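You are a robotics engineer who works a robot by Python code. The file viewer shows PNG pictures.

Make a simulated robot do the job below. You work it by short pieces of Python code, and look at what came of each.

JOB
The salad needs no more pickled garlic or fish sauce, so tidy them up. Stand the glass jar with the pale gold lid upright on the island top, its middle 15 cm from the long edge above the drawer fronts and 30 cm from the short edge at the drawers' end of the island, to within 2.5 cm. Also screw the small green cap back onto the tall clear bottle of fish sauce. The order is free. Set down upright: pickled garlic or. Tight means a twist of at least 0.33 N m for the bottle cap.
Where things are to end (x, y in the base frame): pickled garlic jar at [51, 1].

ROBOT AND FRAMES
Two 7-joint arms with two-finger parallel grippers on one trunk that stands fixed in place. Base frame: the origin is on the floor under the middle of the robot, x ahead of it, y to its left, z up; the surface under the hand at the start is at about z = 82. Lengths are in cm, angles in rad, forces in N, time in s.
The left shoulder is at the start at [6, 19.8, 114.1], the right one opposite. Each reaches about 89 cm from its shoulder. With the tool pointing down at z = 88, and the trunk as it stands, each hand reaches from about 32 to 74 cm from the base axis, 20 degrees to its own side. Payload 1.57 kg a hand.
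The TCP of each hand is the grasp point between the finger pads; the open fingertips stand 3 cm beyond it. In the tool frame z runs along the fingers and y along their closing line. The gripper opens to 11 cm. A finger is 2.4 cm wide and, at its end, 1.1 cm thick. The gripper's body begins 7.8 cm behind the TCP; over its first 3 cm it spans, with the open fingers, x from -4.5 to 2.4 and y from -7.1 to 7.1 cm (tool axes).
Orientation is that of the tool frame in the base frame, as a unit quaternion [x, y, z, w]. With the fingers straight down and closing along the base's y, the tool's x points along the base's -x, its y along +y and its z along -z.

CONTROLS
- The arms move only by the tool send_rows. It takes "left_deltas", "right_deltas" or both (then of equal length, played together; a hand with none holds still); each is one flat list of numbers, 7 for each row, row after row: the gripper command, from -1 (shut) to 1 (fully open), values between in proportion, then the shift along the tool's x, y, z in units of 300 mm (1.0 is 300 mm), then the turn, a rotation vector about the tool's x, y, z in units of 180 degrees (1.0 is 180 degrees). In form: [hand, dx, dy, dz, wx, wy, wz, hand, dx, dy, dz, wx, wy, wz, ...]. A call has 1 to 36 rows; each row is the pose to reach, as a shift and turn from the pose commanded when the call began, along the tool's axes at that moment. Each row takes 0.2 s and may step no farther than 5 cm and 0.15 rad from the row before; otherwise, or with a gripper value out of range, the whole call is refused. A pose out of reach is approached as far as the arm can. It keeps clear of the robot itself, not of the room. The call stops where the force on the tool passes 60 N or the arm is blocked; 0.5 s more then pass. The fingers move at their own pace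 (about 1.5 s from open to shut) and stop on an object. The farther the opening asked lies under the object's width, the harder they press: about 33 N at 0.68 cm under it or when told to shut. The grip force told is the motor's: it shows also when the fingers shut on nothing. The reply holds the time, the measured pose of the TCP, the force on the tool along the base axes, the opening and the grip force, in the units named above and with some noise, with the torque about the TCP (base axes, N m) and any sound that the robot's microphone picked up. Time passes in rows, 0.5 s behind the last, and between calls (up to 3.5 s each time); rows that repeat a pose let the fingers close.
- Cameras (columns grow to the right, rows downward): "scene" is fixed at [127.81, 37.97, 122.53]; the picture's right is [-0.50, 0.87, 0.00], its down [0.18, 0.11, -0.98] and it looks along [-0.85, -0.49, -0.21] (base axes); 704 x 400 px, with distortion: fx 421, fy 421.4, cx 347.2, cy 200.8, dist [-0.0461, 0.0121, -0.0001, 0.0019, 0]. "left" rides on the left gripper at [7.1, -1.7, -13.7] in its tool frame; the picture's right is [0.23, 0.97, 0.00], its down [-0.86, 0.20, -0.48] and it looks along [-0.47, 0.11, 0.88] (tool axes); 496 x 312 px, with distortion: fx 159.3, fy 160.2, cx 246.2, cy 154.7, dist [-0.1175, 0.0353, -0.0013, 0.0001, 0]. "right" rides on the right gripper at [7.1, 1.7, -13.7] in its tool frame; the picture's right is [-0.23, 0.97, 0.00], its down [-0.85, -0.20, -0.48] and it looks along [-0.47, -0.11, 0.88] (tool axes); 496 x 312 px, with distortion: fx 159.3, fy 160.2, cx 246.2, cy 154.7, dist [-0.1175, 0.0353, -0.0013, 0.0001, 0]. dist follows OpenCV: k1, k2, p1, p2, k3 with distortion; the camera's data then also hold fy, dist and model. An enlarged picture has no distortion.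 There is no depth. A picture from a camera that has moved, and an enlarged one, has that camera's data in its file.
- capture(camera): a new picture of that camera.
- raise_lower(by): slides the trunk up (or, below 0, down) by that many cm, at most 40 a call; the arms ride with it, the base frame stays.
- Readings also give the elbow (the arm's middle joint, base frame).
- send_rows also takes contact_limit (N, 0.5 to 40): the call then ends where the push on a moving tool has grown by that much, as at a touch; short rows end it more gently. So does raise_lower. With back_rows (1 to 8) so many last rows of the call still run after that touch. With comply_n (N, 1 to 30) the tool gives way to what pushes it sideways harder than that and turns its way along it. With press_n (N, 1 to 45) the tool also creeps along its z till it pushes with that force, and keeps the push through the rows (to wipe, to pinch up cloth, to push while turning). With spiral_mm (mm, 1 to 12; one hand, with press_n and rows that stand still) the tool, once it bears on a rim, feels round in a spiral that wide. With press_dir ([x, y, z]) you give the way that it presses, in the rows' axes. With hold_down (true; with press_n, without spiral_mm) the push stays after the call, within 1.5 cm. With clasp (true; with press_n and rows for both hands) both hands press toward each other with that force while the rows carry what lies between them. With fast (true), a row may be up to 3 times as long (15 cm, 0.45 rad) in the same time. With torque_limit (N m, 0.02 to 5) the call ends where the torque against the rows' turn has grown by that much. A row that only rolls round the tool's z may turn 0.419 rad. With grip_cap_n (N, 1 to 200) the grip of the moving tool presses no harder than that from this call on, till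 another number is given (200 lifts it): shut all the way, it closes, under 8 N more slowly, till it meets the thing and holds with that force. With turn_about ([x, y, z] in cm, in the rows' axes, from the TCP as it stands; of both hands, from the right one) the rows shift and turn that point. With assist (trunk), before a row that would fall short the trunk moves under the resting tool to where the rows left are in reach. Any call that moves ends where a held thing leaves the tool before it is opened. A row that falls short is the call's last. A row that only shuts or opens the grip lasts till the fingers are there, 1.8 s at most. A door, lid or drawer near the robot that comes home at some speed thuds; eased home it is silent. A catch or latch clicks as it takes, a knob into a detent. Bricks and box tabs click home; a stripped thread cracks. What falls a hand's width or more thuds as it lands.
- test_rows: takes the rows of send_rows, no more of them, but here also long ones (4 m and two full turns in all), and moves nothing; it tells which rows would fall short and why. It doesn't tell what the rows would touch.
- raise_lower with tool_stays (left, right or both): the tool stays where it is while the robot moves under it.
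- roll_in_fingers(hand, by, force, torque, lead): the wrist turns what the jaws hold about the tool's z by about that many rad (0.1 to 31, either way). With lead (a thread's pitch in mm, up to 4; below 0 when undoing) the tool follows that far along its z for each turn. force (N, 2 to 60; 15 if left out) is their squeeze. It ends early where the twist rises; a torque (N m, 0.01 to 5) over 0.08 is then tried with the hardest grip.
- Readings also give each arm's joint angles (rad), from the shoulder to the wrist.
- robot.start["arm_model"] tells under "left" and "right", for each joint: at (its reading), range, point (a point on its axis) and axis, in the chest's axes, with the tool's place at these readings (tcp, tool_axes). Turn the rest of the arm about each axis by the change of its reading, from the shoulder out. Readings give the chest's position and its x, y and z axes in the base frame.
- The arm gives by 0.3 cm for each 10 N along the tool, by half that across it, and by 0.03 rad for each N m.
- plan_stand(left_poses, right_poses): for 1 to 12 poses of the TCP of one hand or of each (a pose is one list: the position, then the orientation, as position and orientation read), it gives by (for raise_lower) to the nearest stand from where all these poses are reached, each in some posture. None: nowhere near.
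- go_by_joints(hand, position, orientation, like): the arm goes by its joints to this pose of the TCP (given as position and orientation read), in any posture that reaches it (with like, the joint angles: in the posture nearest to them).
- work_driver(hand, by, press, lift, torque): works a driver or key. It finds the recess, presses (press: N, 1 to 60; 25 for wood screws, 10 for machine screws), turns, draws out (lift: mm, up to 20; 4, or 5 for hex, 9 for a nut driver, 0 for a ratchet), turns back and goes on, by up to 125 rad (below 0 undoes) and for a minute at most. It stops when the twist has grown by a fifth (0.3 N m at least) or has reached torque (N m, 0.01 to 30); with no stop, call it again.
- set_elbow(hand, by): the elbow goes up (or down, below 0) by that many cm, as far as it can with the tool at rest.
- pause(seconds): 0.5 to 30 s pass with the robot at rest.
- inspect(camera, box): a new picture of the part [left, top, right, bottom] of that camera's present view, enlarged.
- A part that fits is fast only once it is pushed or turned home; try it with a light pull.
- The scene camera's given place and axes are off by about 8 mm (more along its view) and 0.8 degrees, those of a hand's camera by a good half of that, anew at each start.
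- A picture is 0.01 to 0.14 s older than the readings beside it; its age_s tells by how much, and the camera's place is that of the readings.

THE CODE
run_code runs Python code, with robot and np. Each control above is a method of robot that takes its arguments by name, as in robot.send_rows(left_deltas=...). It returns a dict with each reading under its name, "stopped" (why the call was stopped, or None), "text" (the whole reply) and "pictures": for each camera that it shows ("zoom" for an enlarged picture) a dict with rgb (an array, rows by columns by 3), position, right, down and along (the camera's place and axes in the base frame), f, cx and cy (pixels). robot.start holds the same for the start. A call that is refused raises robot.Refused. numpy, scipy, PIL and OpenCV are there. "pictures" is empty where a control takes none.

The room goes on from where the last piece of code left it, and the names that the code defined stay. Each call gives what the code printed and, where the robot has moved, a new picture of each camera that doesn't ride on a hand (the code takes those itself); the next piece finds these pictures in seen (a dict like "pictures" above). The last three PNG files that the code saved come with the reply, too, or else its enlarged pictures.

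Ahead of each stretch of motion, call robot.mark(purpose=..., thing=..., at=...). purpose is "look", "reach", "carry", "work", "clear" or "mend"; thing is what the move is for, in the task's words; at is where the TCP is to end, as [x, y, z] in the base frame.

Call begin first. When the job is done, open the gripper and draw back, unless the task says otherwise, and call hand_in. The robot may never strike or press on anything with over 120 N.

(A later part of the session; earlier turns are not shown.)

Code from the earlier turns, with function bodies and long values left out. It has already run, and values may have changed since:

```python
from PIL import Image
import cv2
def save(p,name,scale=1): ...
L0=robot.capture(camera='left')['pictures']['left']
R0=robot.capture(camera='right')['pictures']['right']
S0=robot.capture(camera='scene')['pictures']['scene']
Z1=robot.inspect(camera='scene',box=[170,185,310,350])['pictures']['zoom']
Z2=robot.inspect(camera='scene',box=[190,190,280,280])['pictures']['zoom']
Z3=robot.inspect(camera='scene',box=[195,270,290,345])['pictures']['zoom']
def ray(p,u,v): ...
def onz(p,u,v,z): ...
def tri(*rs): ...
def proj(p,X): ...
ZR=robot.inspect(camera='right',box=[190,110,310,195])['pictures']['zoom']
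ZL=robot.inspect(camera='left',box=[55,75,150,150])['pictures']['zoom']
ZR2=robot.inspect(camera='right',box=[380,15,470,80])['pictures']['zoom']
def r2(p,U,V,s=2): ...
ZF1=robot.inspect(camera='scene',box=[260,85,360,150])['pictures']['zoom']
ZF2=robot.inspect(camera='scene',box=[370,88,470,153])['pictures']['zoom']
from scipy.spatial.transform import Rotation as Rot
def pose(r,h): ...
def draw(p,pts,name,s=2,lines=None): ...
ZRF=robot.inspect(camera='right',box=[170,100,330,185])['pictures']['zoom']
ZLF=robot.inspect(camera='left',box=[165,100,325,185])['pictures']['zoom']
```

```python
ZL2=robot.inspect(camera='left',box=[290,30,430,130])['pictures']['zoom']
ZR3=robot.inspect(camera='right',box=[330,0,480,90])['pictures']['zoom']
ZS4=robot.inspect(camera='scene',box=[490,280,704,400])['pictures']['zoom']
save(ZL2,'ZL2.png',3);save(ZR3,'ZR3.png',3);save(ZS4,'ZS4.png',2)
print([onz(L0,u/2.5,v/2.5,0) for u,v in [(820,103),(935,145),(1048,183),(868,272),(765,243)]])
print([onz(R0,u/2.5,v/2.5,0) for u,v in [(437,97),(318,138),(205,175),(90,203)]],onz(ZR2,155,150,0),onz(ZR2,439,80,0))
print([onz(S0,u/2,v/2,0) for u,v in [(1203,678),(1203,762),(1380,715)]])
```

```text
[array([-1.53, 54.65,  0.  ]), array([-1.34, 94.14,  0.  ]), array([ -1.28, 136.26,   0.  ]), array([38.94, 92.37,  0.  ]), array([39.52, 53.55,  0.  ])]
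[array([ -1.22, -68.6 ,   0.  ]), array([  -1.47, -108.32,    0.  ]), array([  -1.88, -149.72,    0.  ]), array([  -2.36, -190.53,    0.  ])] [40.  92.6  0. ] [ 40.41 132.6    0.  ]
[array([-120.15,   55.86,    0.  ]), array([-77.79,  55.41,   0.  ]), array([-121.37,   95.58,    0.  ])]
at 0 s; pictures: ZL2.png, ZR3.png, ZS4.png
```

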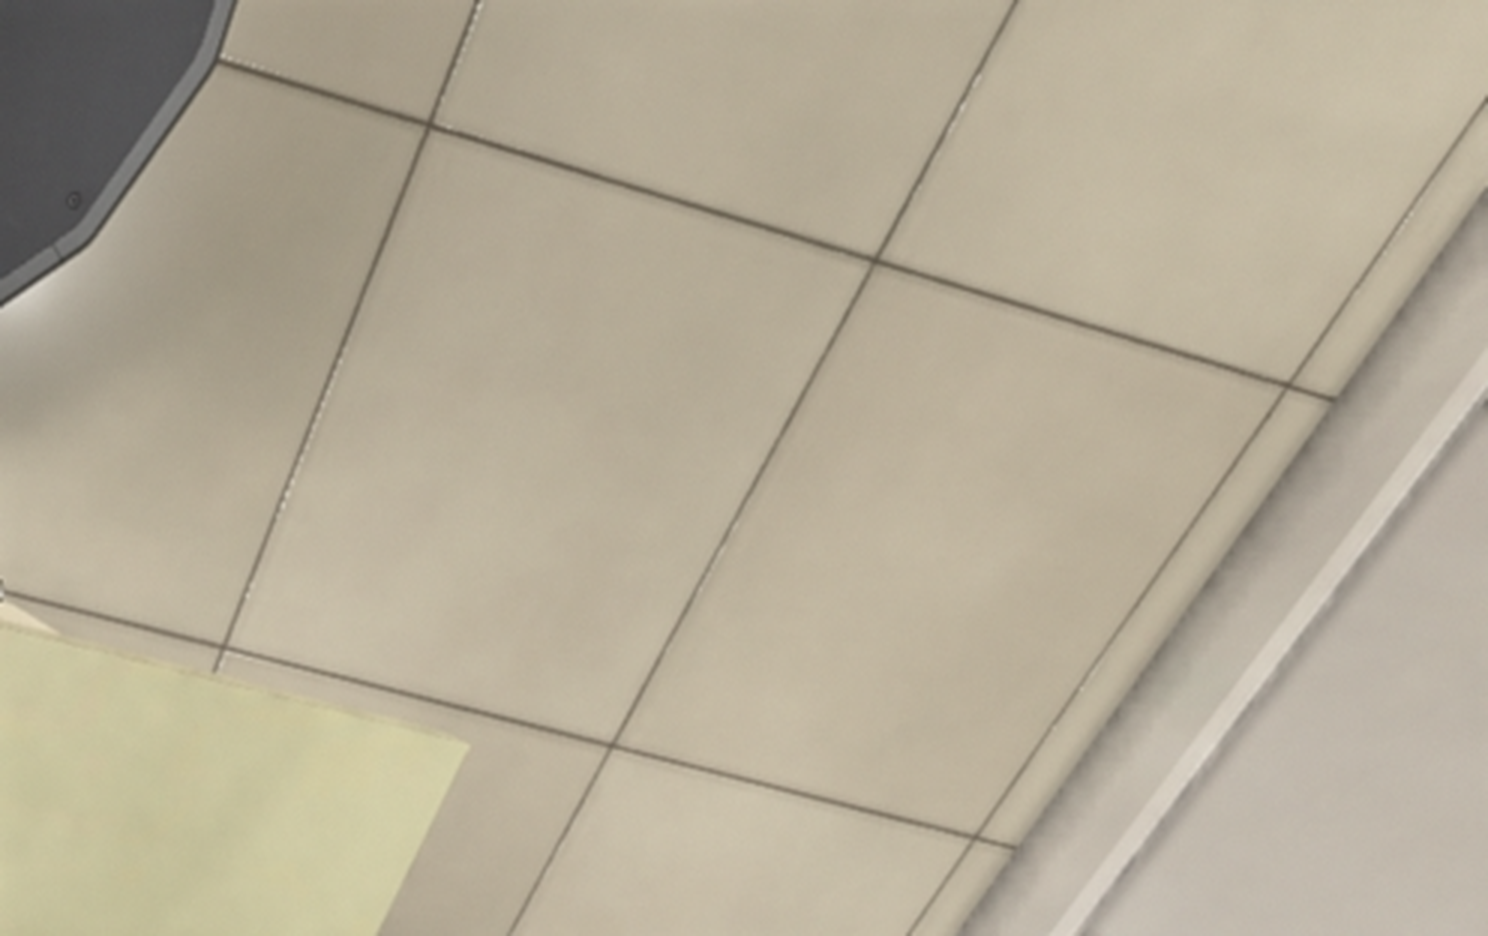

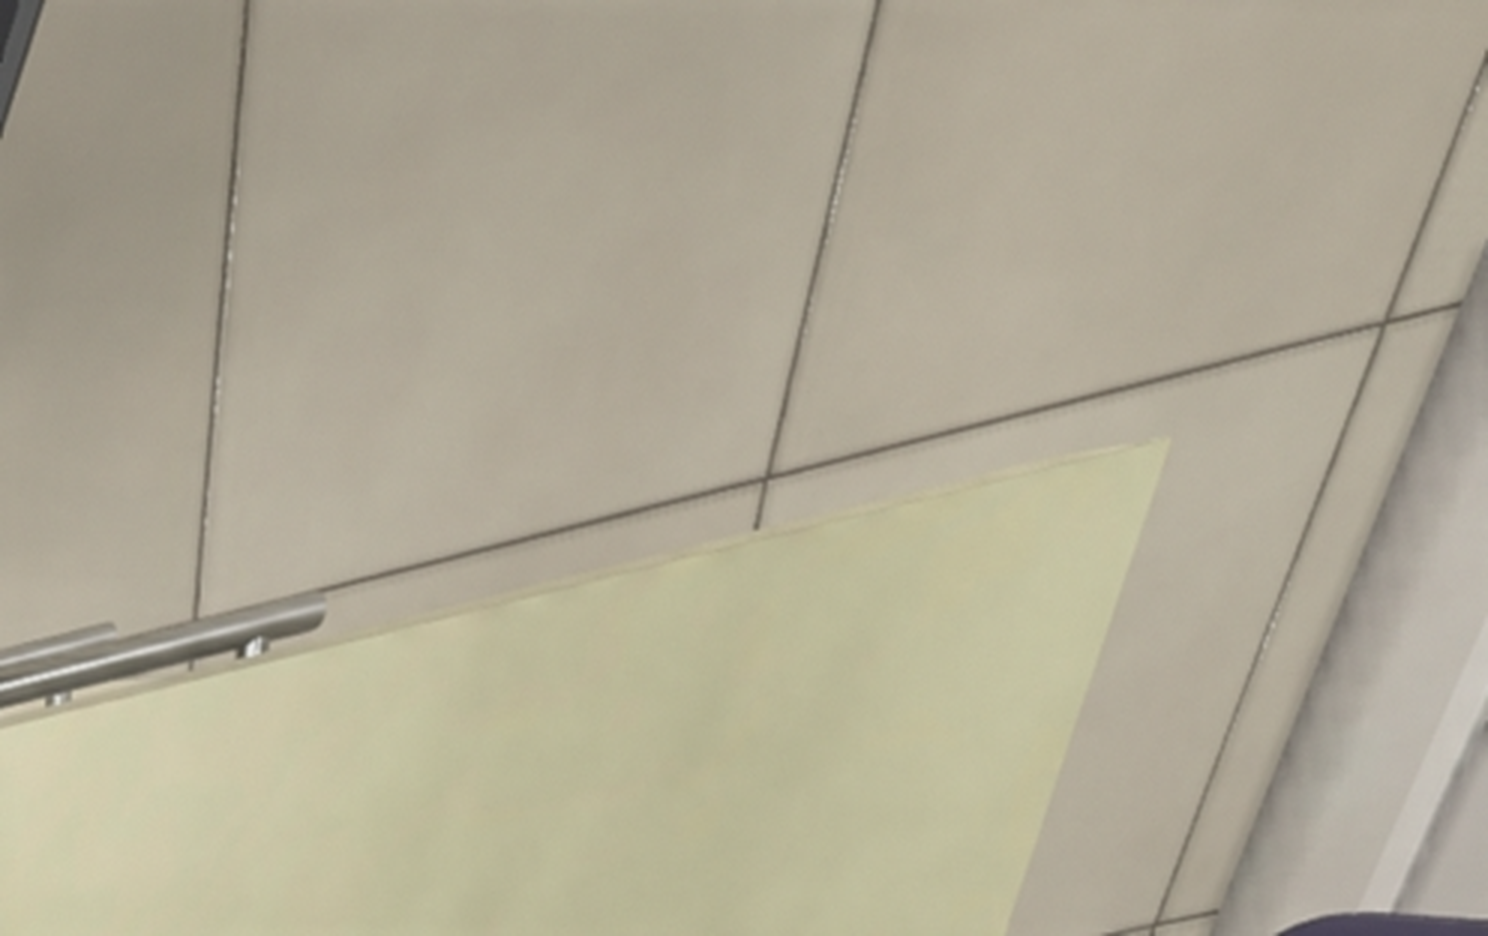

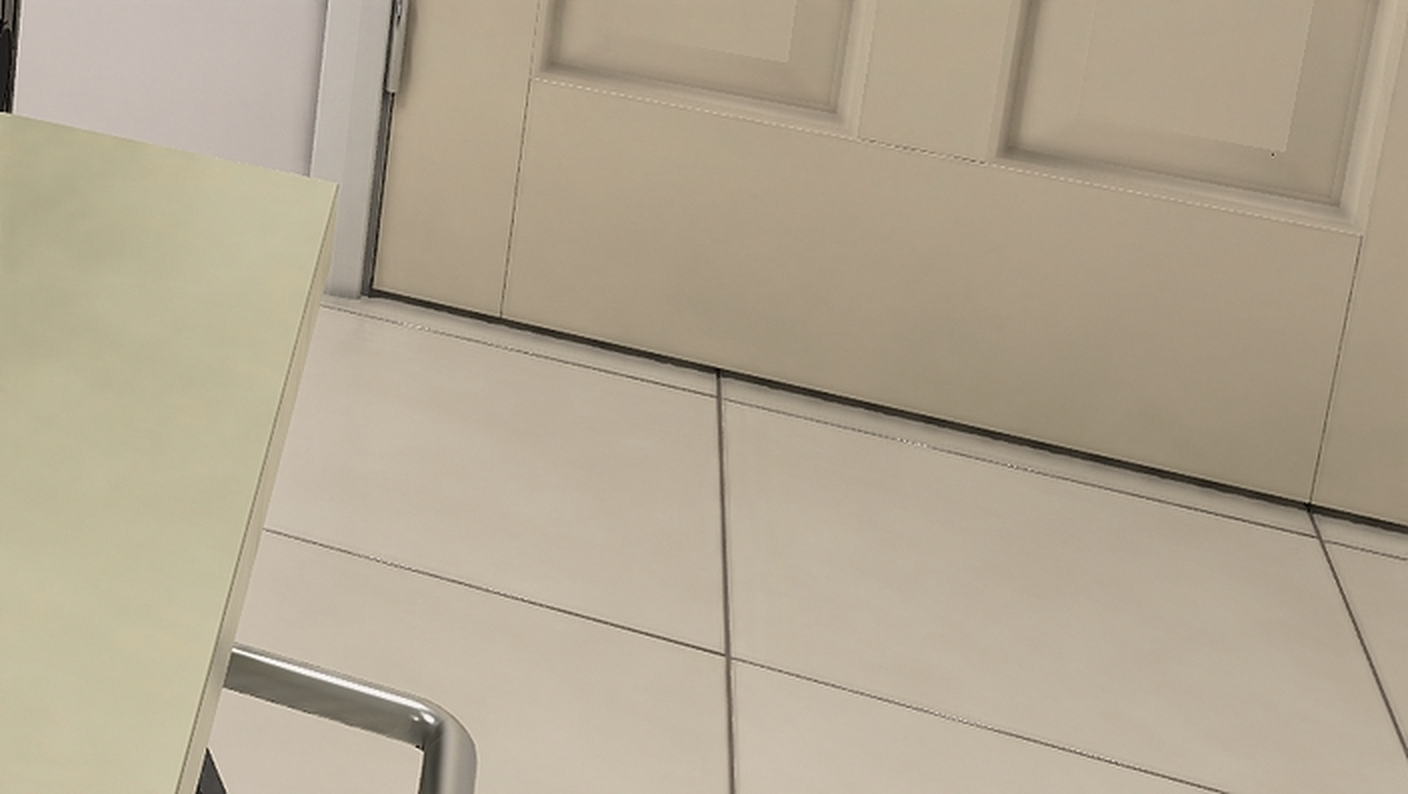

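```python
from scipy.optimize import least_squares
def uv(U,V,s): return np.array([(U+.5)/s-.5,(V+.5)/s-.5])
def corr(p,c):
    A=np.stack([p['right'],p['down'],p['along']],1).astype(float)
    q={k:v for k,v in p.items()}
    q['position']=np.array(p['position'])+A@c[:3]
    B=A@Rot.from_rotvec(c[3:6]).as_matrix()
    q['right'],q['down'],q['along']=B[:,0],B[:,1],B[:,2]
    return q
OBS=[] # cam,pic,uv,kind,data,sigma(px)
def ob(cam,p,U,V,s,kind,data,sig=1.0): OBS.append((cam,p,uv(U,V,s),kind,data,sig))
for U,V,ij in [(429,127,(0,0)),(876,261,(0,1)),(1288,385,(0,2)),(225,648,(1,0)),(611,745,(1,1)),(976,837,(1,2))]: ob('left',ZL2,U,V,3,'tile',ij)
for U,V,ij in [(768,478,(1,1)),(1385,322,(1,2)),(1157,924,(2,2))]: ob('right',ZR3,U,V,3,'tile',ij)
for U,V,ij in [(437,97,(0,-3)),(318,138,(0,-4)),(205,175,(0,-5))]: ob('right',R0,U,V,2.5,'tile',ij,.8)
for U,V,ij in [(720,398,(-3,0)),(728,656,(-2,0)),(1322,539,(-3,1))]: ob('scene',ZS4,U,V,2,'tile',ij,1.5)
ob('left',ZL2,468,748,3,'pt','corner');ob('right',ZR3,1169,441,3,'pt','corner');ob('scene',ZS4,336,183,2,'pt','corner')
ob('right',ZR,275,317,2,'pt','lid');ob('left',ZL,380,321,2,'pt','lid');ob('scene',Z2,447,135.5,1,'pt','lid',1.5)
ob('right',ZR,694,389,2,'pt','cap');ob('scene',Z3,496.5,137,1,'pt','cap',1.5)
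PR,RR=pose(robot.start,'right');PL,RL=pose(robot.start,'left')
for U,V,sx,sy in [(234,488,1,-1),(298,640,-1,-1),(1120,293,1,1),(1133,467,-1,1)]: ob('right',ZRF,U,V,3,'tipc',(PR,RR,sx,sy),2)
for U,V,sx,sy in [(355,275,1,-1),(335,455,-1,-1),(1241,467,1,1),(1176,620,-1,1)]: ob('left',ZLF,U,V,3,'tipc',(PL,RL,sx,sy),2)
ob('scene',ZF1,461.5,642,2,'tipm',(PR,RR,-1),3);ob('scene',ZF1,941.5,660.5,2,'tipm',(PR,RR,1),3)
ob('scene',ZF2,371,659,2,'tipm',(PL,RL,-1),3);ob('scene',ZF2,1016,685,2,'tipm',(PL,RL,1),3)
PTS={'corner':[36,31.5,81.5],'lid':[49.3,-35,94],'cap':[63.3,-19,83]}
def bundle(verbose=True):
    names=list(PTS)
    def unpack(x):
        C={'scene':x[:6],'left':x[6:12],'right':x[12:18]}
        return C,x[18:22],x[22:26],{n:x[26+3*i:29+3*i] for i,n in enumerate(names)}
    def res(x):
        C,t,g,P=unpack(x);r=[]
        for cam,p,u,kind,d,sig in OBS:
            if kind=='tile':
                c,s=np.cos(t[3]),np.sin(t[3]);X=[t[0]+t[2]*(c*d[0]-s*d[1]),t[1]+t[2]*(s*d[0]+c*d[1]),0]
            elif kind=='pt': X=P[d]
            elif kind=='fix': X=d
            elif kind=='tipc': X=d[0]+d[1]@np.array([g[2]*d[2],g[0]*d[3],g[3]])
            elif kind=='tipm': X=d[0]+d[1]@np.array([0,(g[1]+(d[3]-11)/2 if len(d)>3 else g[1])*d[2],g[3]])
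            r+=list((proj(corr(p,C[cam]),np.array(X,float))[0]-u)/sig)
        r+=list(C['scene']/[.8,.8,1.5,.014,.014,.014])+list(C['left']/[.4,.4,.5,.008,.008,.008])+list(C['right']/[.4,.4,.5,.008,.008,.008])
        r+=list((g-[5.58,6.1,1.17,3.0])/[.08,.1,.05,.08])
        return np.array(r)
    x0=np.r_[np.zeros(18),-1.5,54,40.5,0,5.58,6.1,1.17,3,np.concatenate([PTS[n] for n in names])]
    s=least_squares(res,x0,x_scale='jac')
    C,t,g,P=unpack(s.x)
    if verbose:
        for k in C: print(k,C[k][:3],np.degrees(C[k][3:]))
        print(t,g,P);print('res',s.fun[:2*len(OBS)])
    return C,P
C,P=bundle()
def cs(p): return corr(p,C['scene'])
def cr(p): return corr(p,C['right'])
def cl(p): return corr(p,C['left'])
zt=P['corner'][2]
print('bottle base',onz(cs(Z3),270,323,zt),'jar base',onz(cs(Z2),457,345,zt),'cap base',onz(cs(Z3),498,178,zt))
```

```text
scene [-0.52 -0.15  2.9 ] [ 0.21 -0.03 -0.17]
left [-0.46 -0.01  0.15] [ 0.06 -0.09  0.35]
right [ 0.47 -0.32 -0.01] [-0.05  0.28 -0.13]
[-0.81 53.32 40.3  -0.  ] [5.6  6.06 1.16 2.99] {'corner': array([36.05, 31.14, 82.21]), 'lid': array([ 48.89, -34.55,  95.03]), 'cap': array([ 62.71, -19.03,  83.91])}
res [ 0.13 -0.71 -0.12 -0.01 -0.01  0.58 -0.38 -0.3   0.45  0.28 -0.19  0.37
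 -0.27 -0.39  0.47 -0.16 -0.47  0.12  0.48  0.11 -0.68  0.46  0.6   0.3
 -0.02 -0.09  0.16  0.17 -0.08  0.07  0.22 -0.36  0.09  0.28 -0.1   0.06
 -0.44 -0.02  0.04  0.3   0.43  0.1  -0.21  0.24  0.19  0.05  0.05 -0.38
  0.31 -0.2  -0.04 -0.04  0.48  0.07 -0.24  0.03  0.28 -0.49 -0.15  0.01
 -0.28  0.3  -0.32 -0.43  0.03 -0.14 -0.41 -0.2  -0.19  0.25]
bottle base [ 75.75 -18.4   82.21] jar base [ 48.59 -34.81  82.21] cap base [ 62.86 -18.92  82.21]
at 0 s; pictures: none, as the robot has not moved
```

```python
def prof(p,axis,u,v):
    o,d=ray(p,u,v);a=np.array(axis[:2])-o[:2];n=np.linalg.norm(d[:2]);e=d[:2]/n
    t=a@e/n; return round(float(e[0]*a[1]-e[1]*a[0]),2),round(float(o[2]+t*d[2]),2)
B=np.array([75.75,-18.4])
for nm,p,pts in [('neck',Z2,[(247.5,41),(311.5,37)]),('flange',Z2,[(239,87),(325,83)]),('shoulder',Z2,[(200,230),(380,220)]),('waist',Z2,[(219,335),(374,325)]),('label top',Z3,[(147,60),(360,35)]),('label bot',Z3,[(165,275),(369,250)])]:
    print(nm,[prof(cs(p),B,*q) for q in pts])
J=np.array([48.8,-34.65])
for nm,p,pts in [('lid',Z2,[(388,140),(507,132),(389,158),(508,150)]),('body',Z2,[(393,195),(509,190),(400,335),(513,330)])]:
    print(nm,[prof(cs(p),J,*q) for q in pts])
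print('cap',[prof(cs(Z3),P['cap'],*q) for q in [(457,141),(537,139),(458,178),(537.5,176)]])
def circ(c,r,z,n=40): a=np.linspace(0,2*np.pi,n,endpoint=False);return [np.array([c[0]+r*np.cos(t),c[1]+r*np.sin(t),z]) for t in a]
pts=circ(B,3.3,82.4)+circ(B,3.5,84.5)+circ(P['cap'],1.6,82.2,20)+circ(P['cap'],1.55,84,20)
draw(cs(Z3),pts,'a.png');draw(cr(ZR),pts+circ(J,3.2,95)+circ(J,3.1,82.4),'b.png')
save(Z1,'c.png',2)
```

```text
neck [(-1.12, 107.23), (1.27, 107.25)]
flange [(-1.55, 105.42), (1.68, 105.37)]
shoulder [(-3.37, 99.8), (3.51, 99.58)]
waist [(-2.95, 95.38), (3.05, 95.14)]
label top [(-3.44, 92.63), (3.59, 92.69)]
label bot [(-3.37, 84.68), (3.52, 84.56)]
lid [(-3.3, 94.95), (3.36, 95.06), (-3.29, 93.89), (3.38, 93.98)]
body [(-3.18, 91.69), (3.35, 91.59), (-3.18, 83.23), (3.28, 83.02)]
cap [(-1.58, 83.89), (1.6, 83.7), (-1.6, 82.29), (1.57, 82.08)]
at 0 s; pictures: a.png, b.png, c.png
```

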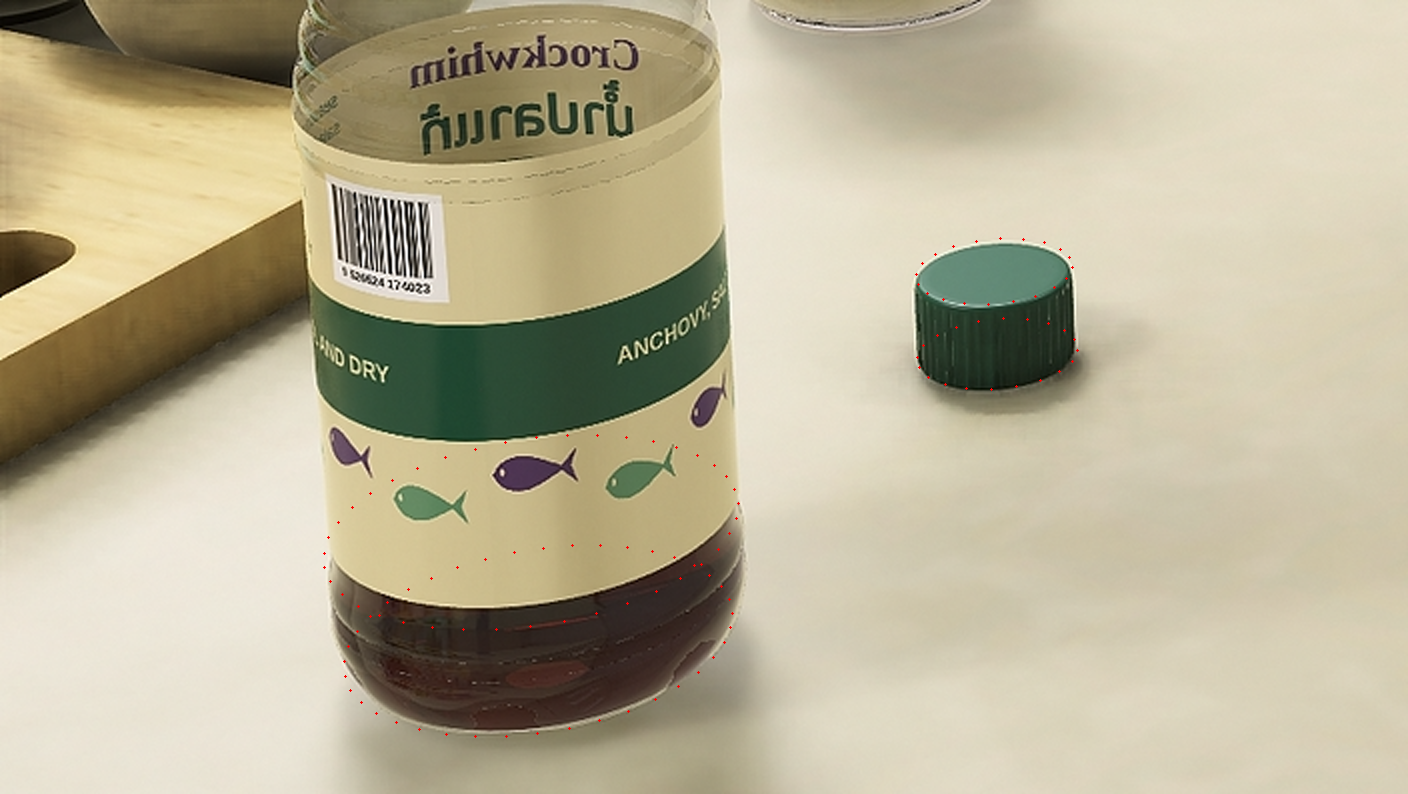

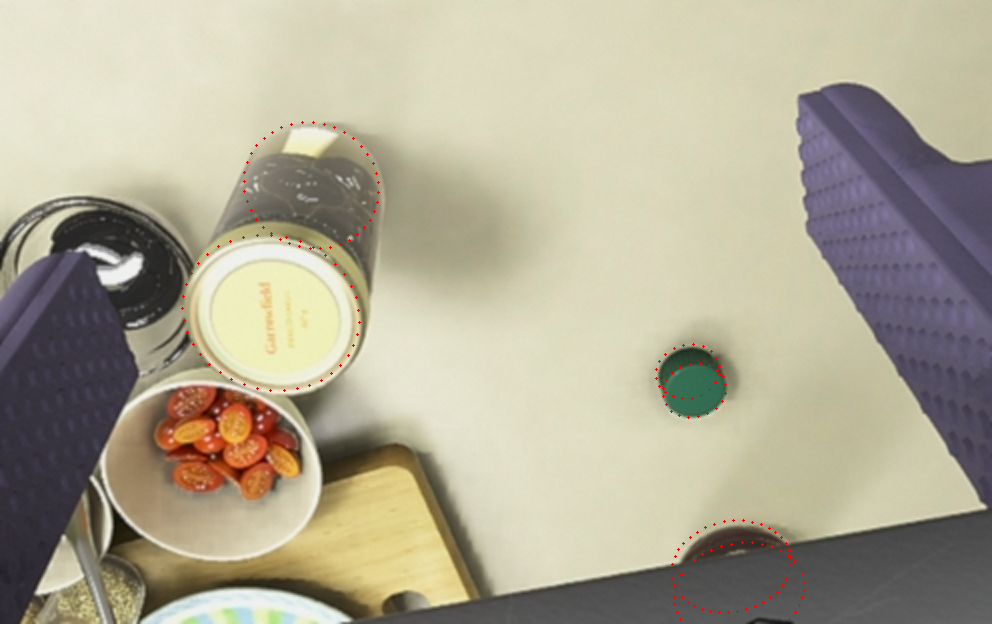

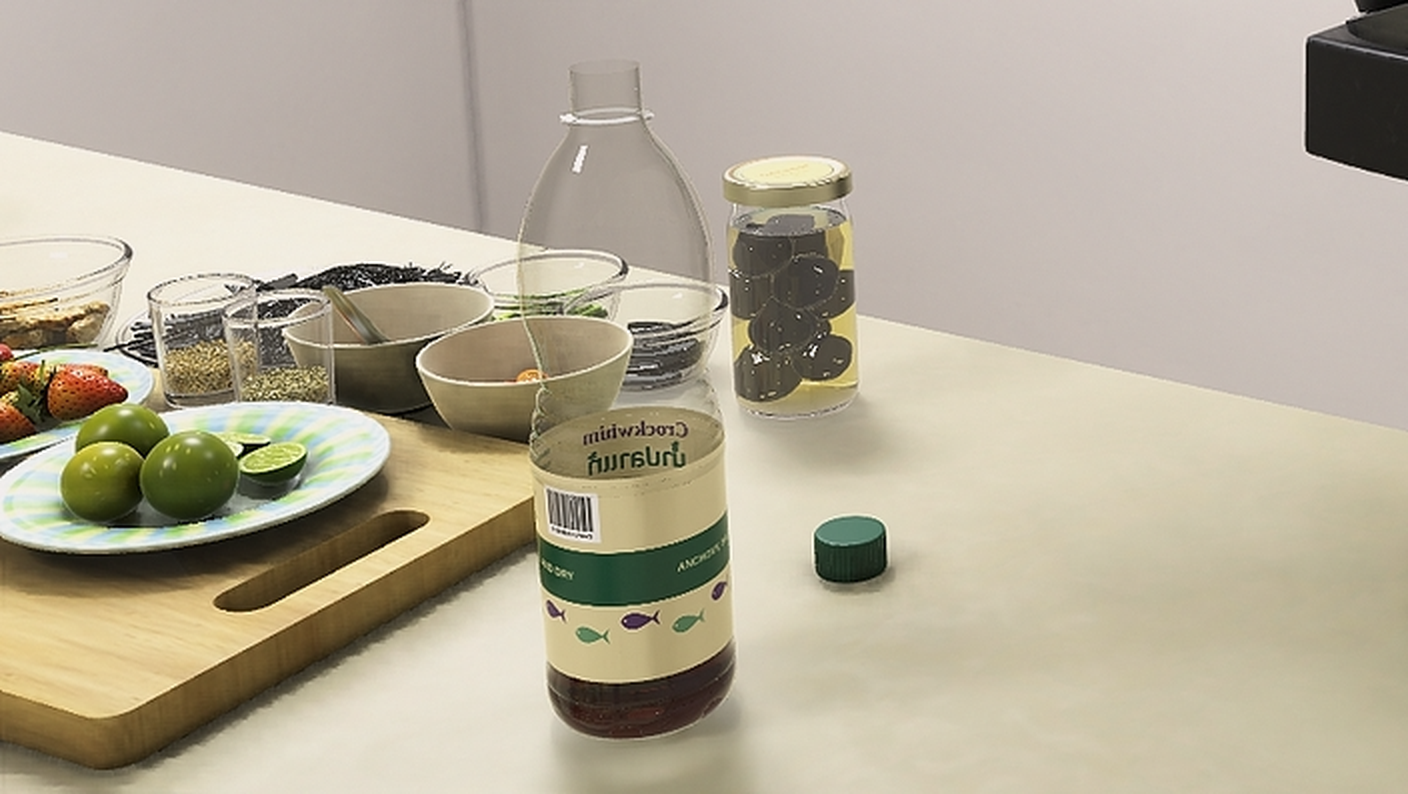

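```python
from scipy.interpolate import PchipInterpolator, CubicSpline
RD=np.array([[-1,0,0],[0,1,0],[0,0,-1.]])
def Rdown(cw=0): return RD@Rot.from_rotvec([0,0,cw]).as_matrix()
def Rside(yaw,pitch):
    y,p=np.radians([yaw,pitch]);z=np.array([np.cos(p)*np.cos(y),np.cos(p)*np.sin(y),-np.sin(p)]);Y=np.array([-np.sin(y),np.cos(y),0]);return np.stack([np.cross(Y,z),Y,z],1)
def P7(p,R): return [float(v) for v in list(p)+list(Rot.from_matrix(R).as_quat())]
def G(w): return float(np.clip(w/5.5-1,-1,1))
last=robot.start
def ease(n,a=.3):
    t=(np.arange(n*20)+.5)/(n*20);v=np.minimum(1,np.minimum(t,1-t)/a+.08);s=np.cumsum(v);return (s/s[-1])[19::20]
def traj(h,pts,R1,g,n,rot=(0,1),s=None):
    """Bezier path from the present pose through control points pts; g: value or function of progress"""
    p0,R0=pose(last,h);cp=np.array([p0]+[np.array(q,float) for q in pts])
    w=Rot.from_matrix(R0.T@R1).as_rotvec() if R1 is not None else np.zeros(3)
    from scipy.special import comb
    T=np.linspace(0,1,400);m=len(cp)-1
    cur=sum(comb(m,i)*((1-T)**(m-i)*T**i)[:,None]*cp[i] for i in range(m+1))
    L=np.r_[0,np.cumsum(np.linalg.norm(np.diff(cur,axis=0),axis=1))]+1e-9*T
    rows=[];path=[]
    for u in (ease(n) if s is None else s):
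        q=np.array([np.interp(u*L[-1],L,cur[:,k]) for k in range(3)])
        f=np.clip((u-rot[0])/(rot[1]-rot[0]),0,1)
        rows+=[g(u) if callable(g) else g]+list(R0.T@(q-p0)/30)+list(w*f/np.pi);path.append(q)
    traj.path=np.array(path)
    return [float(v) for v in rows]
def show(r):
    global last
    last=r
    print(r['text'])
RB=Rside(-50,25)
print(robot.plan_stand(left_poses=[P7([76,-18.3,90.5],RB),P7([55,-15,90.5],RB),P7([60.6,0.1,96],RB)],right_poses=[P7([62.75,-19,85.5],RD),P7([55,-15,113],Rdown(-2.6)),P7([55,-15,109],Rdown(2.6)),P7([48.8,-34.6,93],RD),P7([51,1,93],RD)])['text'])
print(robot.plan_stand(right_poses=[P7([76,-18.3,110],RD)])['text'])
rl=traj('left',[[52,6,110],[60.6,0.1,96]],RB,1.0,16)
rr=traj('right',[[55,-21,112],[62.6,-19,102],[62.6,-19,90.5]],RD,lambda u:G(11-5.5*min(1,u*1.3)),16)
print(traj.path)
print(robot.test_rows(left_deltas=rl,right_deltas=rr)['text'])
```

```text
by: 0.0
by: None
[[ 39.13 -25.19 118.09]
 [ 40.31 -24.88 117.62]
 [ 42.09 -24.41 116.84]
 [ 44.46 -23.78 115.7 ]
 [ 47.26 -23.04 114.17]
 [ 50.01 -22.32 112.41]
 [ 52.61 -21.63 110.44]
 [ 55.03 -20.99 108.23]
 [ 57.22 -20.42 105.77]
 [ 59.11 -19.92 103.07]
 [ 60.63 -19.52 100.12]
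 [ 61.72 -19.23  97.05]
 [ 62.29 -19.08  94.41]
 [ 62.53 -19.02  92.42]
 [ 62.59 -19.    91.11]
 [ 62.6  -19.    90.5 ]]
right hand would fall short: row 10, 11, 12, 13, 14, 15, 16 (row 10: joint 1, 6 at its end (1 is at the shoulder); short by 3.3 cm and 0.0 rad; another posture of the arm reaches the last pose; with assist the robot looks for a place from which the rows are in reach)
at 0 s; pictures: scene
```

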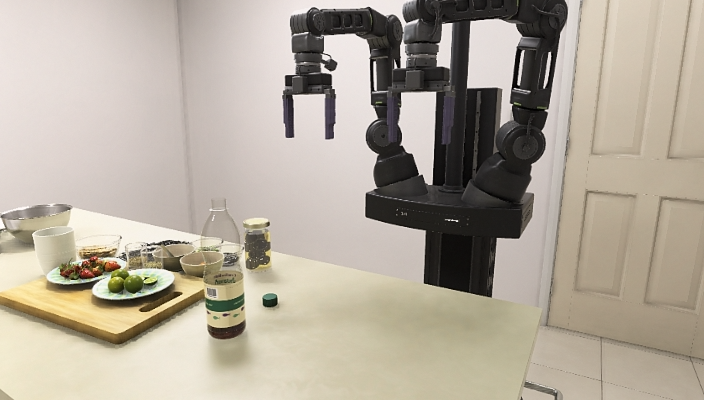

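```python
AM=robot.start['arm_model']
def fk(h,q,r=None,full=False):
    r=r or last;m=AM[h];R=np.eye(3);t=np.zeros(3);pts=[]
    for i in range(7):
        a=np.array(m['axis'][i]);a=a/np.linalg.norm(a);p=np.array(m['point'][i])
        pts.append(R@p+t)
        Ri=Rot.from_rotvec(a*(q[i]-m['at'][i])).as_matrix()
        t=R@(p-Ri@p)+t;R=R@Ri
    Cx=np.array(r['chest axes']).T;c=np.array(r['chest position'])
    p=Cx@(R@np.array(m['tcp'])+t)+c;Rt=Cx@R@np.array(m['tool_axes']).T
    return (p,Rt,np.array([Cx@x+c for x in pts])) if full else (p,Rt)
def ik(h,p,R,q0,w=.02):
    rg=np.array(AM[h]['range']);q0=np.clip(q0,rg[:,0]+1e-3,rg[:,1]-1e-3)
    def f(q):
        a,b=fk(h,q);return np.r_[a-p,30*Rot.from_matrix(R.T@b).as_rotvec(),w*(q-q0)]
    s=least_squares(f,q0,bounds=(rg[:,0],rg[:,1]));return s.x,np.linalg.norm(s.fun[:6])
rng=np.random.default_rng(0)
for p in ([62.7,-19,85.5],[55,-15,112],[48.8,-34.6,93],[51,1,93]):
    print(p);sol=[]
    for k in range(25):
        rg=np.array(AM['right']['range']);q,e=ik('right',np.array(p),RD,rng.uniform(rg[:,0],rg[:,1]))
        if e<.05: sol.append(q)
    for q in sorted(sol,key=lambda q:q[0])[::2]: print('  ',q,fk('right',q,full=True)[2][3])
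```

```text
[62.7, -19, 85.5]
   [-0.59  1.43 -1.25  1.22  1.    1.15 -0.47] [ 33.43  -7.5  121.86]
   [-0.42  1.17 -0.78  1.22  0.44  0.96 -0.23] [ 33.86 -13.97 126.46]
   [-0.12  1.02 -0.22  1.22 -0.2   0.92  0.13] [ 34.03 -21.9  127.24]
   [ 0.05  1.01  0.06  1.22 -0.49  0.97  0.28] [ 34.   -25.39 126.24]
   [ 0.28  1.06  0.45  1.22 -0.87  1.08  0.45] [ 33.85 -29.83 123.4 ]
   [ 0.54  1.28  1.01  1.22 -1.38  1.36  0.59] [ 33.37 -34.28 116.2 ]
   [ 0.57  1.33  1.1   1.22  1.67 -1.41 -2.55] [ 33.27 -34.62 114.67]
[55, -15, 112]
   [-1.01  0.87 -1.32  1.39  0.5   1.41 -0.23] [ 21.92  -9.01 138.41]
   [-1.    0.87 -1.32  1.39 -2.65 -1.41  2.91] [ 21.92  -9.03 138.42]
   [-0.96  0.77 -1.17  1.39 -2.79 -1.37  3.  ] [ 21.66 -11.58 139.55]
   [-0.15  0.48  0.14  1.39 -0.41  1.39  0.37] [ 23.21 -25.74 139.18]
   [-0.02  0.49  0.31  1.39 -0.49  1.41  0.42] [ 23.66 -27.13 138.49]
   [-0.01  0.5   0.33  1.39 -0.5   1.41  0.43] [ 23.71 -27.29 138.4 ]
[48.8, -34.6, 93]
   [-1.95 -0.85 -1.91  1.81 -1.22  1.3   0.46] [ 18.13 -46.09 125.16]
   [-0.67  1.05 -1.42  1.81 -2.26 -1.03  2.18] [ 29.47 -11.72 132.7 ]
   [-0.26  0.53 -0.69  1.81 -0.    0.78 -0.33] [ 24.05 -26.06 138.5 ]
   [ 0.31  0.44  0.02  1.81 -0.47  0.84  0.02] [ 21.6  -33.43 137.14]
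   [ 0.56  0.46  0.33  1.81 -0.63  0.9   0.13] [ 20.75 -36.17 135.88]
   [ 0.75  0.5   0.56  1.81  2.38 -0.96 -2.93] [ 20.1  -38.37 134.51]
   [ 0.79  0.51  0.62  1.81 -0.79  0.97  0.24] [ 19.93 -38.94 134.09]
   [ 1.2   0.86  1.25  1.81  1.9  -1.31 -2.67] [ 18.1  -46.27 124.75]
[51, 1, 93]
   [-1.28  1.64 -1.52  1.62 -1.83 -1.41  2.84] [ 18.28   7.68 121.63]
   [-1.    1.   -0.8   1.62 -2.71 -0.92 -3.  ] [ 22.92  -4.46 135.07]
   [-0.89  0.92 -0.63  1.62  0.22  0.88  0.28] [ 24.25  -7.49 135.93]
   [-0.81  0.88 -0.51  1.62  0.09  0.87  0.37] [ 25.09  -9.35 136.18]
   [-0.54  0.81 -0.14  1.62  2.86 -0.89 -2.52] [ 27.61 -14.71 135.75]
   [-0.42  0.8   0.01  1.62 -0.42  0.91  0.72] [ 28.59 -16.73 135.12]
   [-0.03  0.89  0.54  1.62 -0.85  1.08  0.99] [ 31.83 -23.09 130.96]
   [ 0.15  1.01  0.82  1.62 -1.09  1.23  1.1 ] [ 33.53 -26.15 126.91]
   [ 1.88 -1.47  1.78  1.62  1.13  1.26 -0.25] [ 18.83   5.8  126.04]
at 0 s; pictures: none, as the robot has not moved
```

```python
gf=lambda u:G(11-5.5*min(1,u*1.3))
for pts in ([[62.6,-19,90.5]],[[45,-22,104],[62.6,-19,100],[62.6,-19,90.5]],[[40,-28,104],[60,-17,102],[62.6,-19,90.5]],[[42,-36,110],[62.6,-19,104],[62.6,-19,90.5]],[[50,-15,112],[62.6,-19,102],[62.6,-19,90.5]]):
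    rr=traj('right',pts,RD,gf,16)
    print(pts,robot.test_rows(left_deltas=rl,right_deltas=rr)['text'])
q0=np.array(last['right_joint angles'])
for like in ([0.05,0.9,0.06,1.22,-.49,1,.28],[0.3,.95,0.5,1.22,-.87,1.1,.45]):
    q1,e=ik('right',np.array([62.6,-19,92]),RD,np.array(like));print(q1,e)
    for u in np.linspace(0,1,9):
        p,R=fk('right',q0+(q1-q0)*u);print('  ',p,R[:,2],R[:,1])
```

```text
[[62.6, -19, 90.5]] right hand would fall short: row 11, 12, 13, 14, 15, 16 (row 11: joint 1 at its end (1 is at the shoulder); short by 1.1 cm and 0.0 rad; another posture of the arm reaches the last pose; with assist the robot looks for a place from which the rows are in reach)
[[45, -22, 104], [62.6, -19, 100], [62.6, -19, 90.5]] right hand would fall short: row 11, 12, 13, 14, 15, 16 (row 11: joint 1, 6 at its end (1 is at the shoulder); short by 1.9 cm and 0.0 rad; another posture of the arm reaches the last pose; with assist the robot looks for a place from which the rows are in reach)
[[40, -28, 104], [60, -17, 102], [62.6, -19, 90.5]] every row is in reach
[[42, -36, 110], [62.6, -19, 104], [62.6, -19, 90.5]] every row is in reach
[[50, -15, 112], [62.6, -19, 102], [62.6, -19, 90.5]] right hand would fall short: row 11, 12, 13, 14, 15, 16 (row 11: joint 1, 6 at its end (1 is at the shoulder); short by 3.3 cm and 0.0 rad; another posture of the arm reaches the last pose; with assist the robot looks for a place from which the rows are in reach)
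[ 0.02  0.89  0.08  1.24 -0.47  1.07  0.27] 1.6000937348844331e-06
   [ 38.55 -25.34 118.3 ] [ 0. -0. -1.] [ 0.  1. -0.]
   [ 41.83 -26.69 119.06] [ 0.08  0.09 -0.99] [0.01 1.   0.09]
   [ 45.35 -27.79 118.31] [ 0.13  0.16 -0.98] [0.02 0.99 0.17]
   [ 49.06 -28.25 116.05] [ 0.14  0.21 -0.97] [0.04 0.97 0.22]
   [ 52.73 -27.85 112.47] [ 0.12  0.24 -0.96] [0.06 0.97 0.25]
   [ 56.07 -26.52 107.86] [ 0.09  0.23 -0.97] [0.07 0.97 0.24]
   [ 58.87 -24.42 102.63] [ 0.05  0.19 -0.98] [0.07 0.98 0.19]
   [ 61.01 -21.83  97.2 ] [ 0.02  0.11 -0.99] [0.05 0.99 0.11]
   [ 62.6 -19.   92. ] [ 0. -0. -1.] [-0.  1.  0.]
[ 0.27  0.96  0.51  1.24 -0.84  1.19  0.44] 2.250727914498671e-06
   [ 38.55 -25.34 118.3 ] [ 0. -0. -1.] [ 0.  1. -0.]
   [ 41.58 -26.86 118.77] [ 0.06  0.05 -1.  ] [0.   1.   0.05]
   [ 44.95 -28.09 118.01] [ 0.09  0.09 -0.99] [0.01 1.   0.09]
   [ 48.57 -28.73 116.  ] [ 0.11  0.12 -0.99] [0.02 0.99 0.12]
   [ 52.25 -28.56 112.8 ] [ 0.1   0.14 -0.99] [0.03 0.99 0.14]
   [ 55.75 -27.43 108.58] [ 0.08  0.14 -0.99] [0.04 0.99 0.14]
   [ 58.79 -25.35 103.54] [ 0.05  0.11 -0.99] [0.04 0.99 0.12]
   [ 61.12 -22.47  97.93] [ 0.02  0.07 -1.  ] [0.03 1.   0.07]
   [ 62.6 -19.   92. ] [ 0. -0. -1.] [-0.  1.  0.]
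at 0 s; pictures: scene
```

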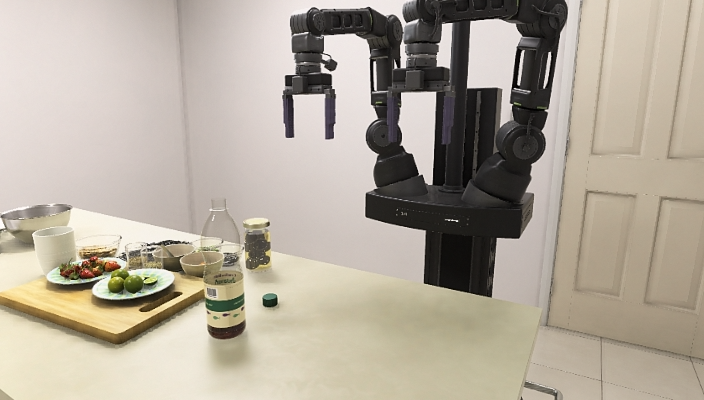

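```python
def row(h,p,R,g,w=None):
    p0,R0=pose(last,h)
    w=Rot.from_matrix(R0.T@R).as_rotvec() if w is None else np.array(w)
    return [float(v) for v in [g]+list(R0.T@(np.array(p)-p0)/30)+list(w/np.pi)]
for pts in ([[44,-32,110],[62.6,-19,105],[62.6,-19,90.5]],[[42,-36,110],[62.6,-19,104],[62.6,-19,90.5]]):
    rr=traj('right',pts,RD,gf,16)
    er=row('right',[62.7,-19,85.5],RD,0)+row('right',[60,-19,100],RD,0)+row('right',[54,-15,113],Rdown(-1.3),0)+row('right',[54,-15,113],Rdown(-2.6),0)+row('right',[54,-15,109],Rdown(-2.6),0)
    el=row('left',[60.6,.1,96],RB,1)*2+row('left',[76,-18.3,90.5],RB,1)+row('left',[65,-16.5,92],RB,1)+row('left',[54,-15,90.5],RB,1)
    print(pts,robot.test_rows(left_deltas=rl+el,right_deltas=rr+er)['text'])
```

```text
[[44, -32, 110], [62.6, -19, 105], [62.6, -19, 90.5]] every row is in reach
[[42, -36, 110], [62.6, -19, 104], [62.6, -19, 90.5]] every row is in reach
at 0 s; pictures: scene
```

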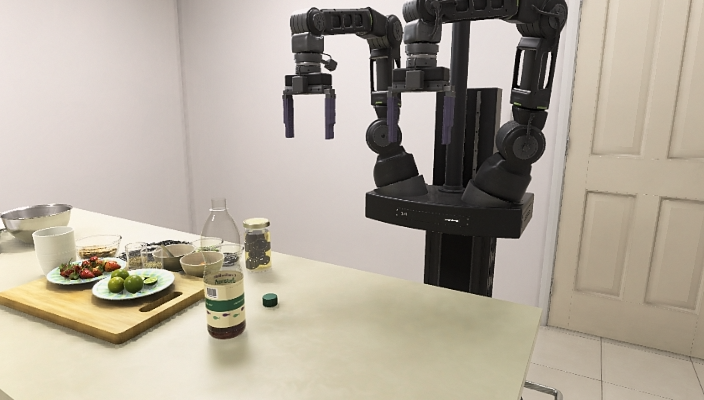

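```python
rr=traj('right',[[44,-32,110],[62.6,-19,105],[62.6,-19,90.5]],RD,gf,16)
robot.mark(purpose='reach',thing='small green cap',at=[62.7,-19,85.5])
show(robot.send_rows(left_deltas=rl,right_deltas=rr))
R1=robot.capture(camera='right')['pictures']['right'];L1=robot.capture(camera='left')['pictures']['left']
ZR1=robot.inspect(camera='right',box=[195,85,315,165])['pictures']['zoom']
pts=circ(B,3.5,84.6)+circ(B,3.5,92.65)+circ(P['cap'],1.59,82.2,20)+circ(P['cap'],1.5,83.95,20)
draw(cr(R1),pts,'a.png',2);draw(cl(L1),pts,'b.png',3);draw(cr(ZR1),pts,'c.png',3)
st1=last
```

```text
clock: 4.9
left_position: [60.54, 0.34, 96.02]
left_orientation: [0.355, 0.766, -0.226, 0.486]
left_force: [0.3, 0.3, 0.5]
left_moment: [0.01, 0.0, 0.0]
left_grip_width: 11.0
left_finger_force: 0.1
left_joint angles: [0.801, 1.049, 0.944, 2.002, 0.103, -0.152, -1.511]
left_elbow: [27.24, 41.34, 120.67]
right_position: [62.6, -19.09, 90.54]
right_orientation: [0.002, 1.0, 0.0, 0.001]
right_force: [-0.1, 1.4, -0.9]
right_moment: [0.0, 0.0, 0.0]
right_grip_width: 5.6
right_finger_force: 0.1
right_joint angles: [0.269, 0.962, 0.485, 1.253, -0.833, 1.155, 0.447]
right_elbow: [32.64, -30.32, 125.97]
left joints allow a turn about the tool's z of: [3.142, -6.283]
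right joints allow a turn about the tool's z of: [3.316, -3.491]
trunk travel left (down, up): [-58.9, 0.1]
chest position: [0.22, 0.08, 114.03]
chest axes: [[1.0, 0.0, -0.0023], [0.0, 1.0, -0.0001], [0.0023, 0.0001, 1.0]]
at 5 s; pictures: scene, a.png, b.png, c.png
```

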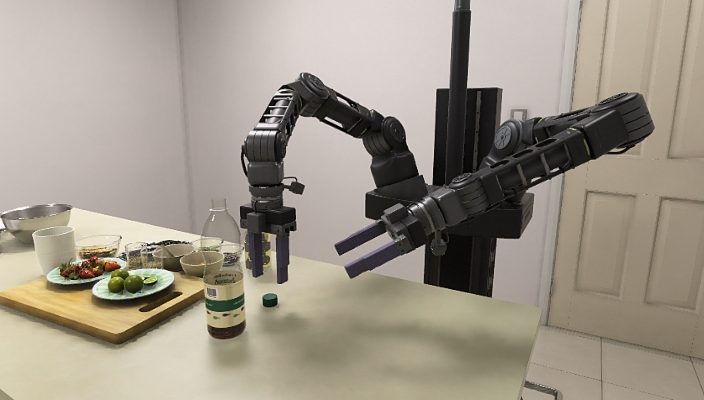

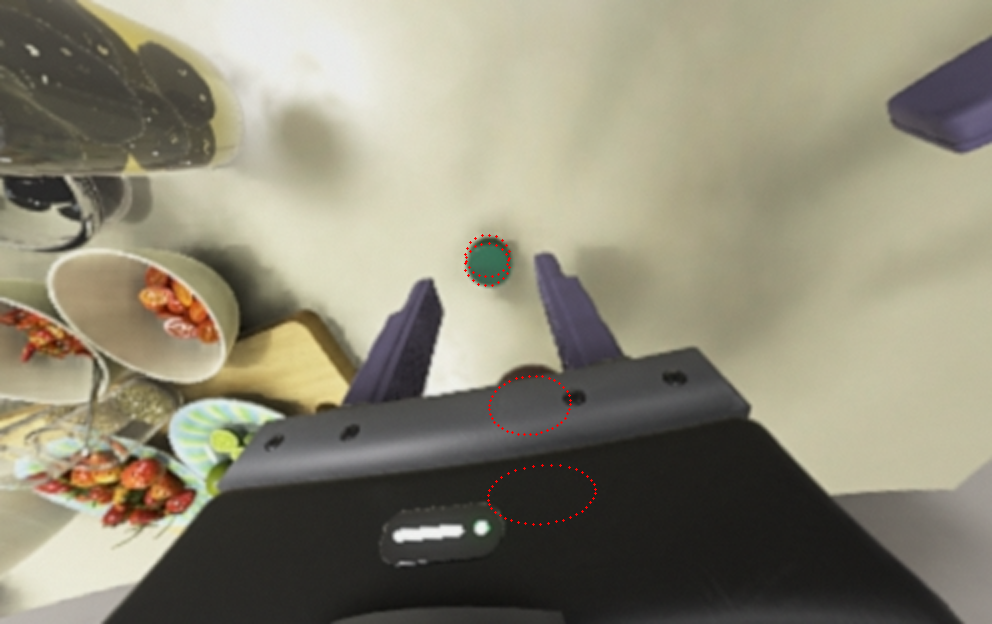

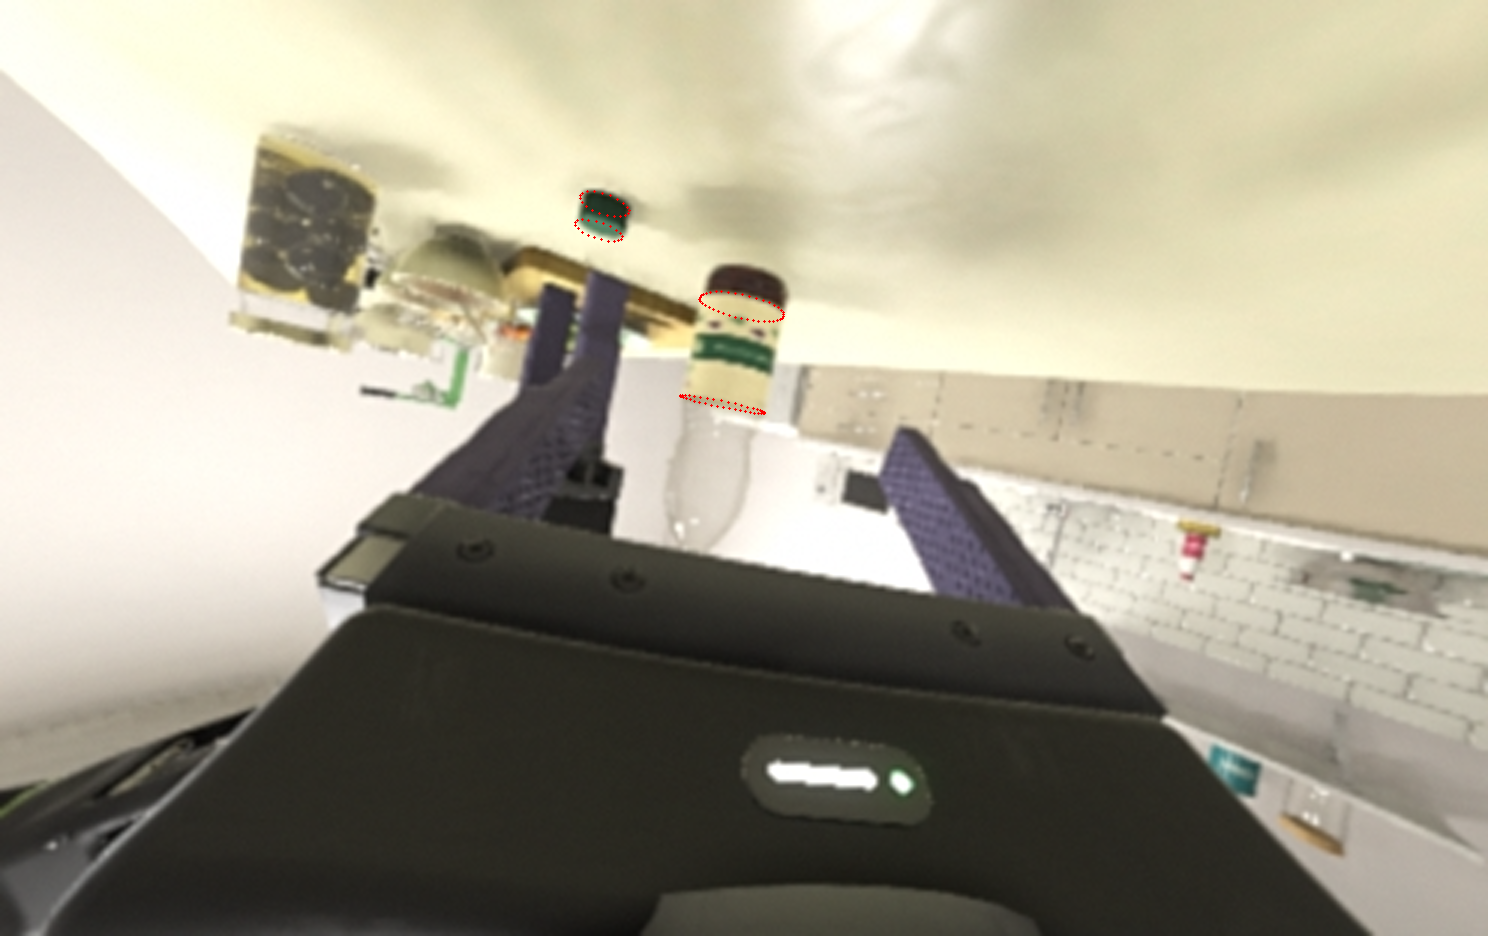

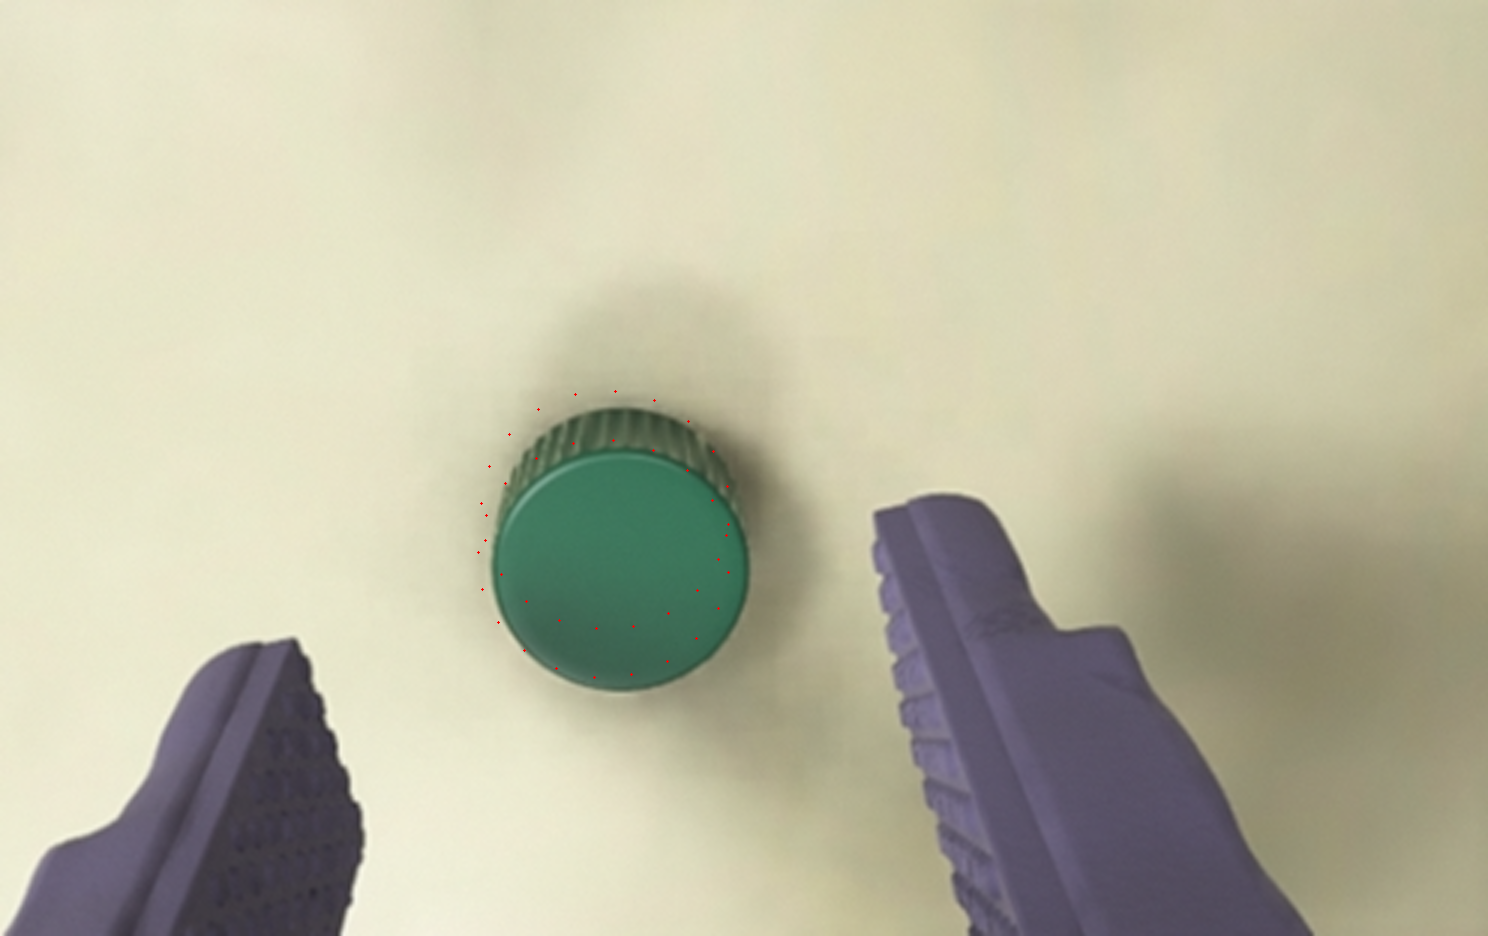

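```python
ZL3=robot.inspect(camera='left',box=[160,50,280,145])['pictures']['zoom']
ZS5=robot.inspect(camera='scene',box=[240,235,380,315])['pictures']['zoom']
PR1,RR1=pose(st1,'right');PL1,RL1=pose(st1,'left')
tips=[PR1+RR1@np.array([x,y,3]) for x in (-1.16,1.16) for y in (-3.85,-2.9,2.9,3.85)]+[PL1+RL1@np.array([x,y,3]) for x in (-1.16,1.16) for y in (-6.55,-5.6,5.6,6.55)]
draw(cl(ZL3),pts+tips,'a.png',3);draw(cs(ZS5),pts+tips,'b.png',2)
print(tri(r2(cr(ZR1),621,568,3),ray(cs(Z3),496.5,137)))
```

```text
(array([ 62.85, -18.87,  83.99]), [0.04, 0.04])
at 5 s; pictures: a.png, b.png
```

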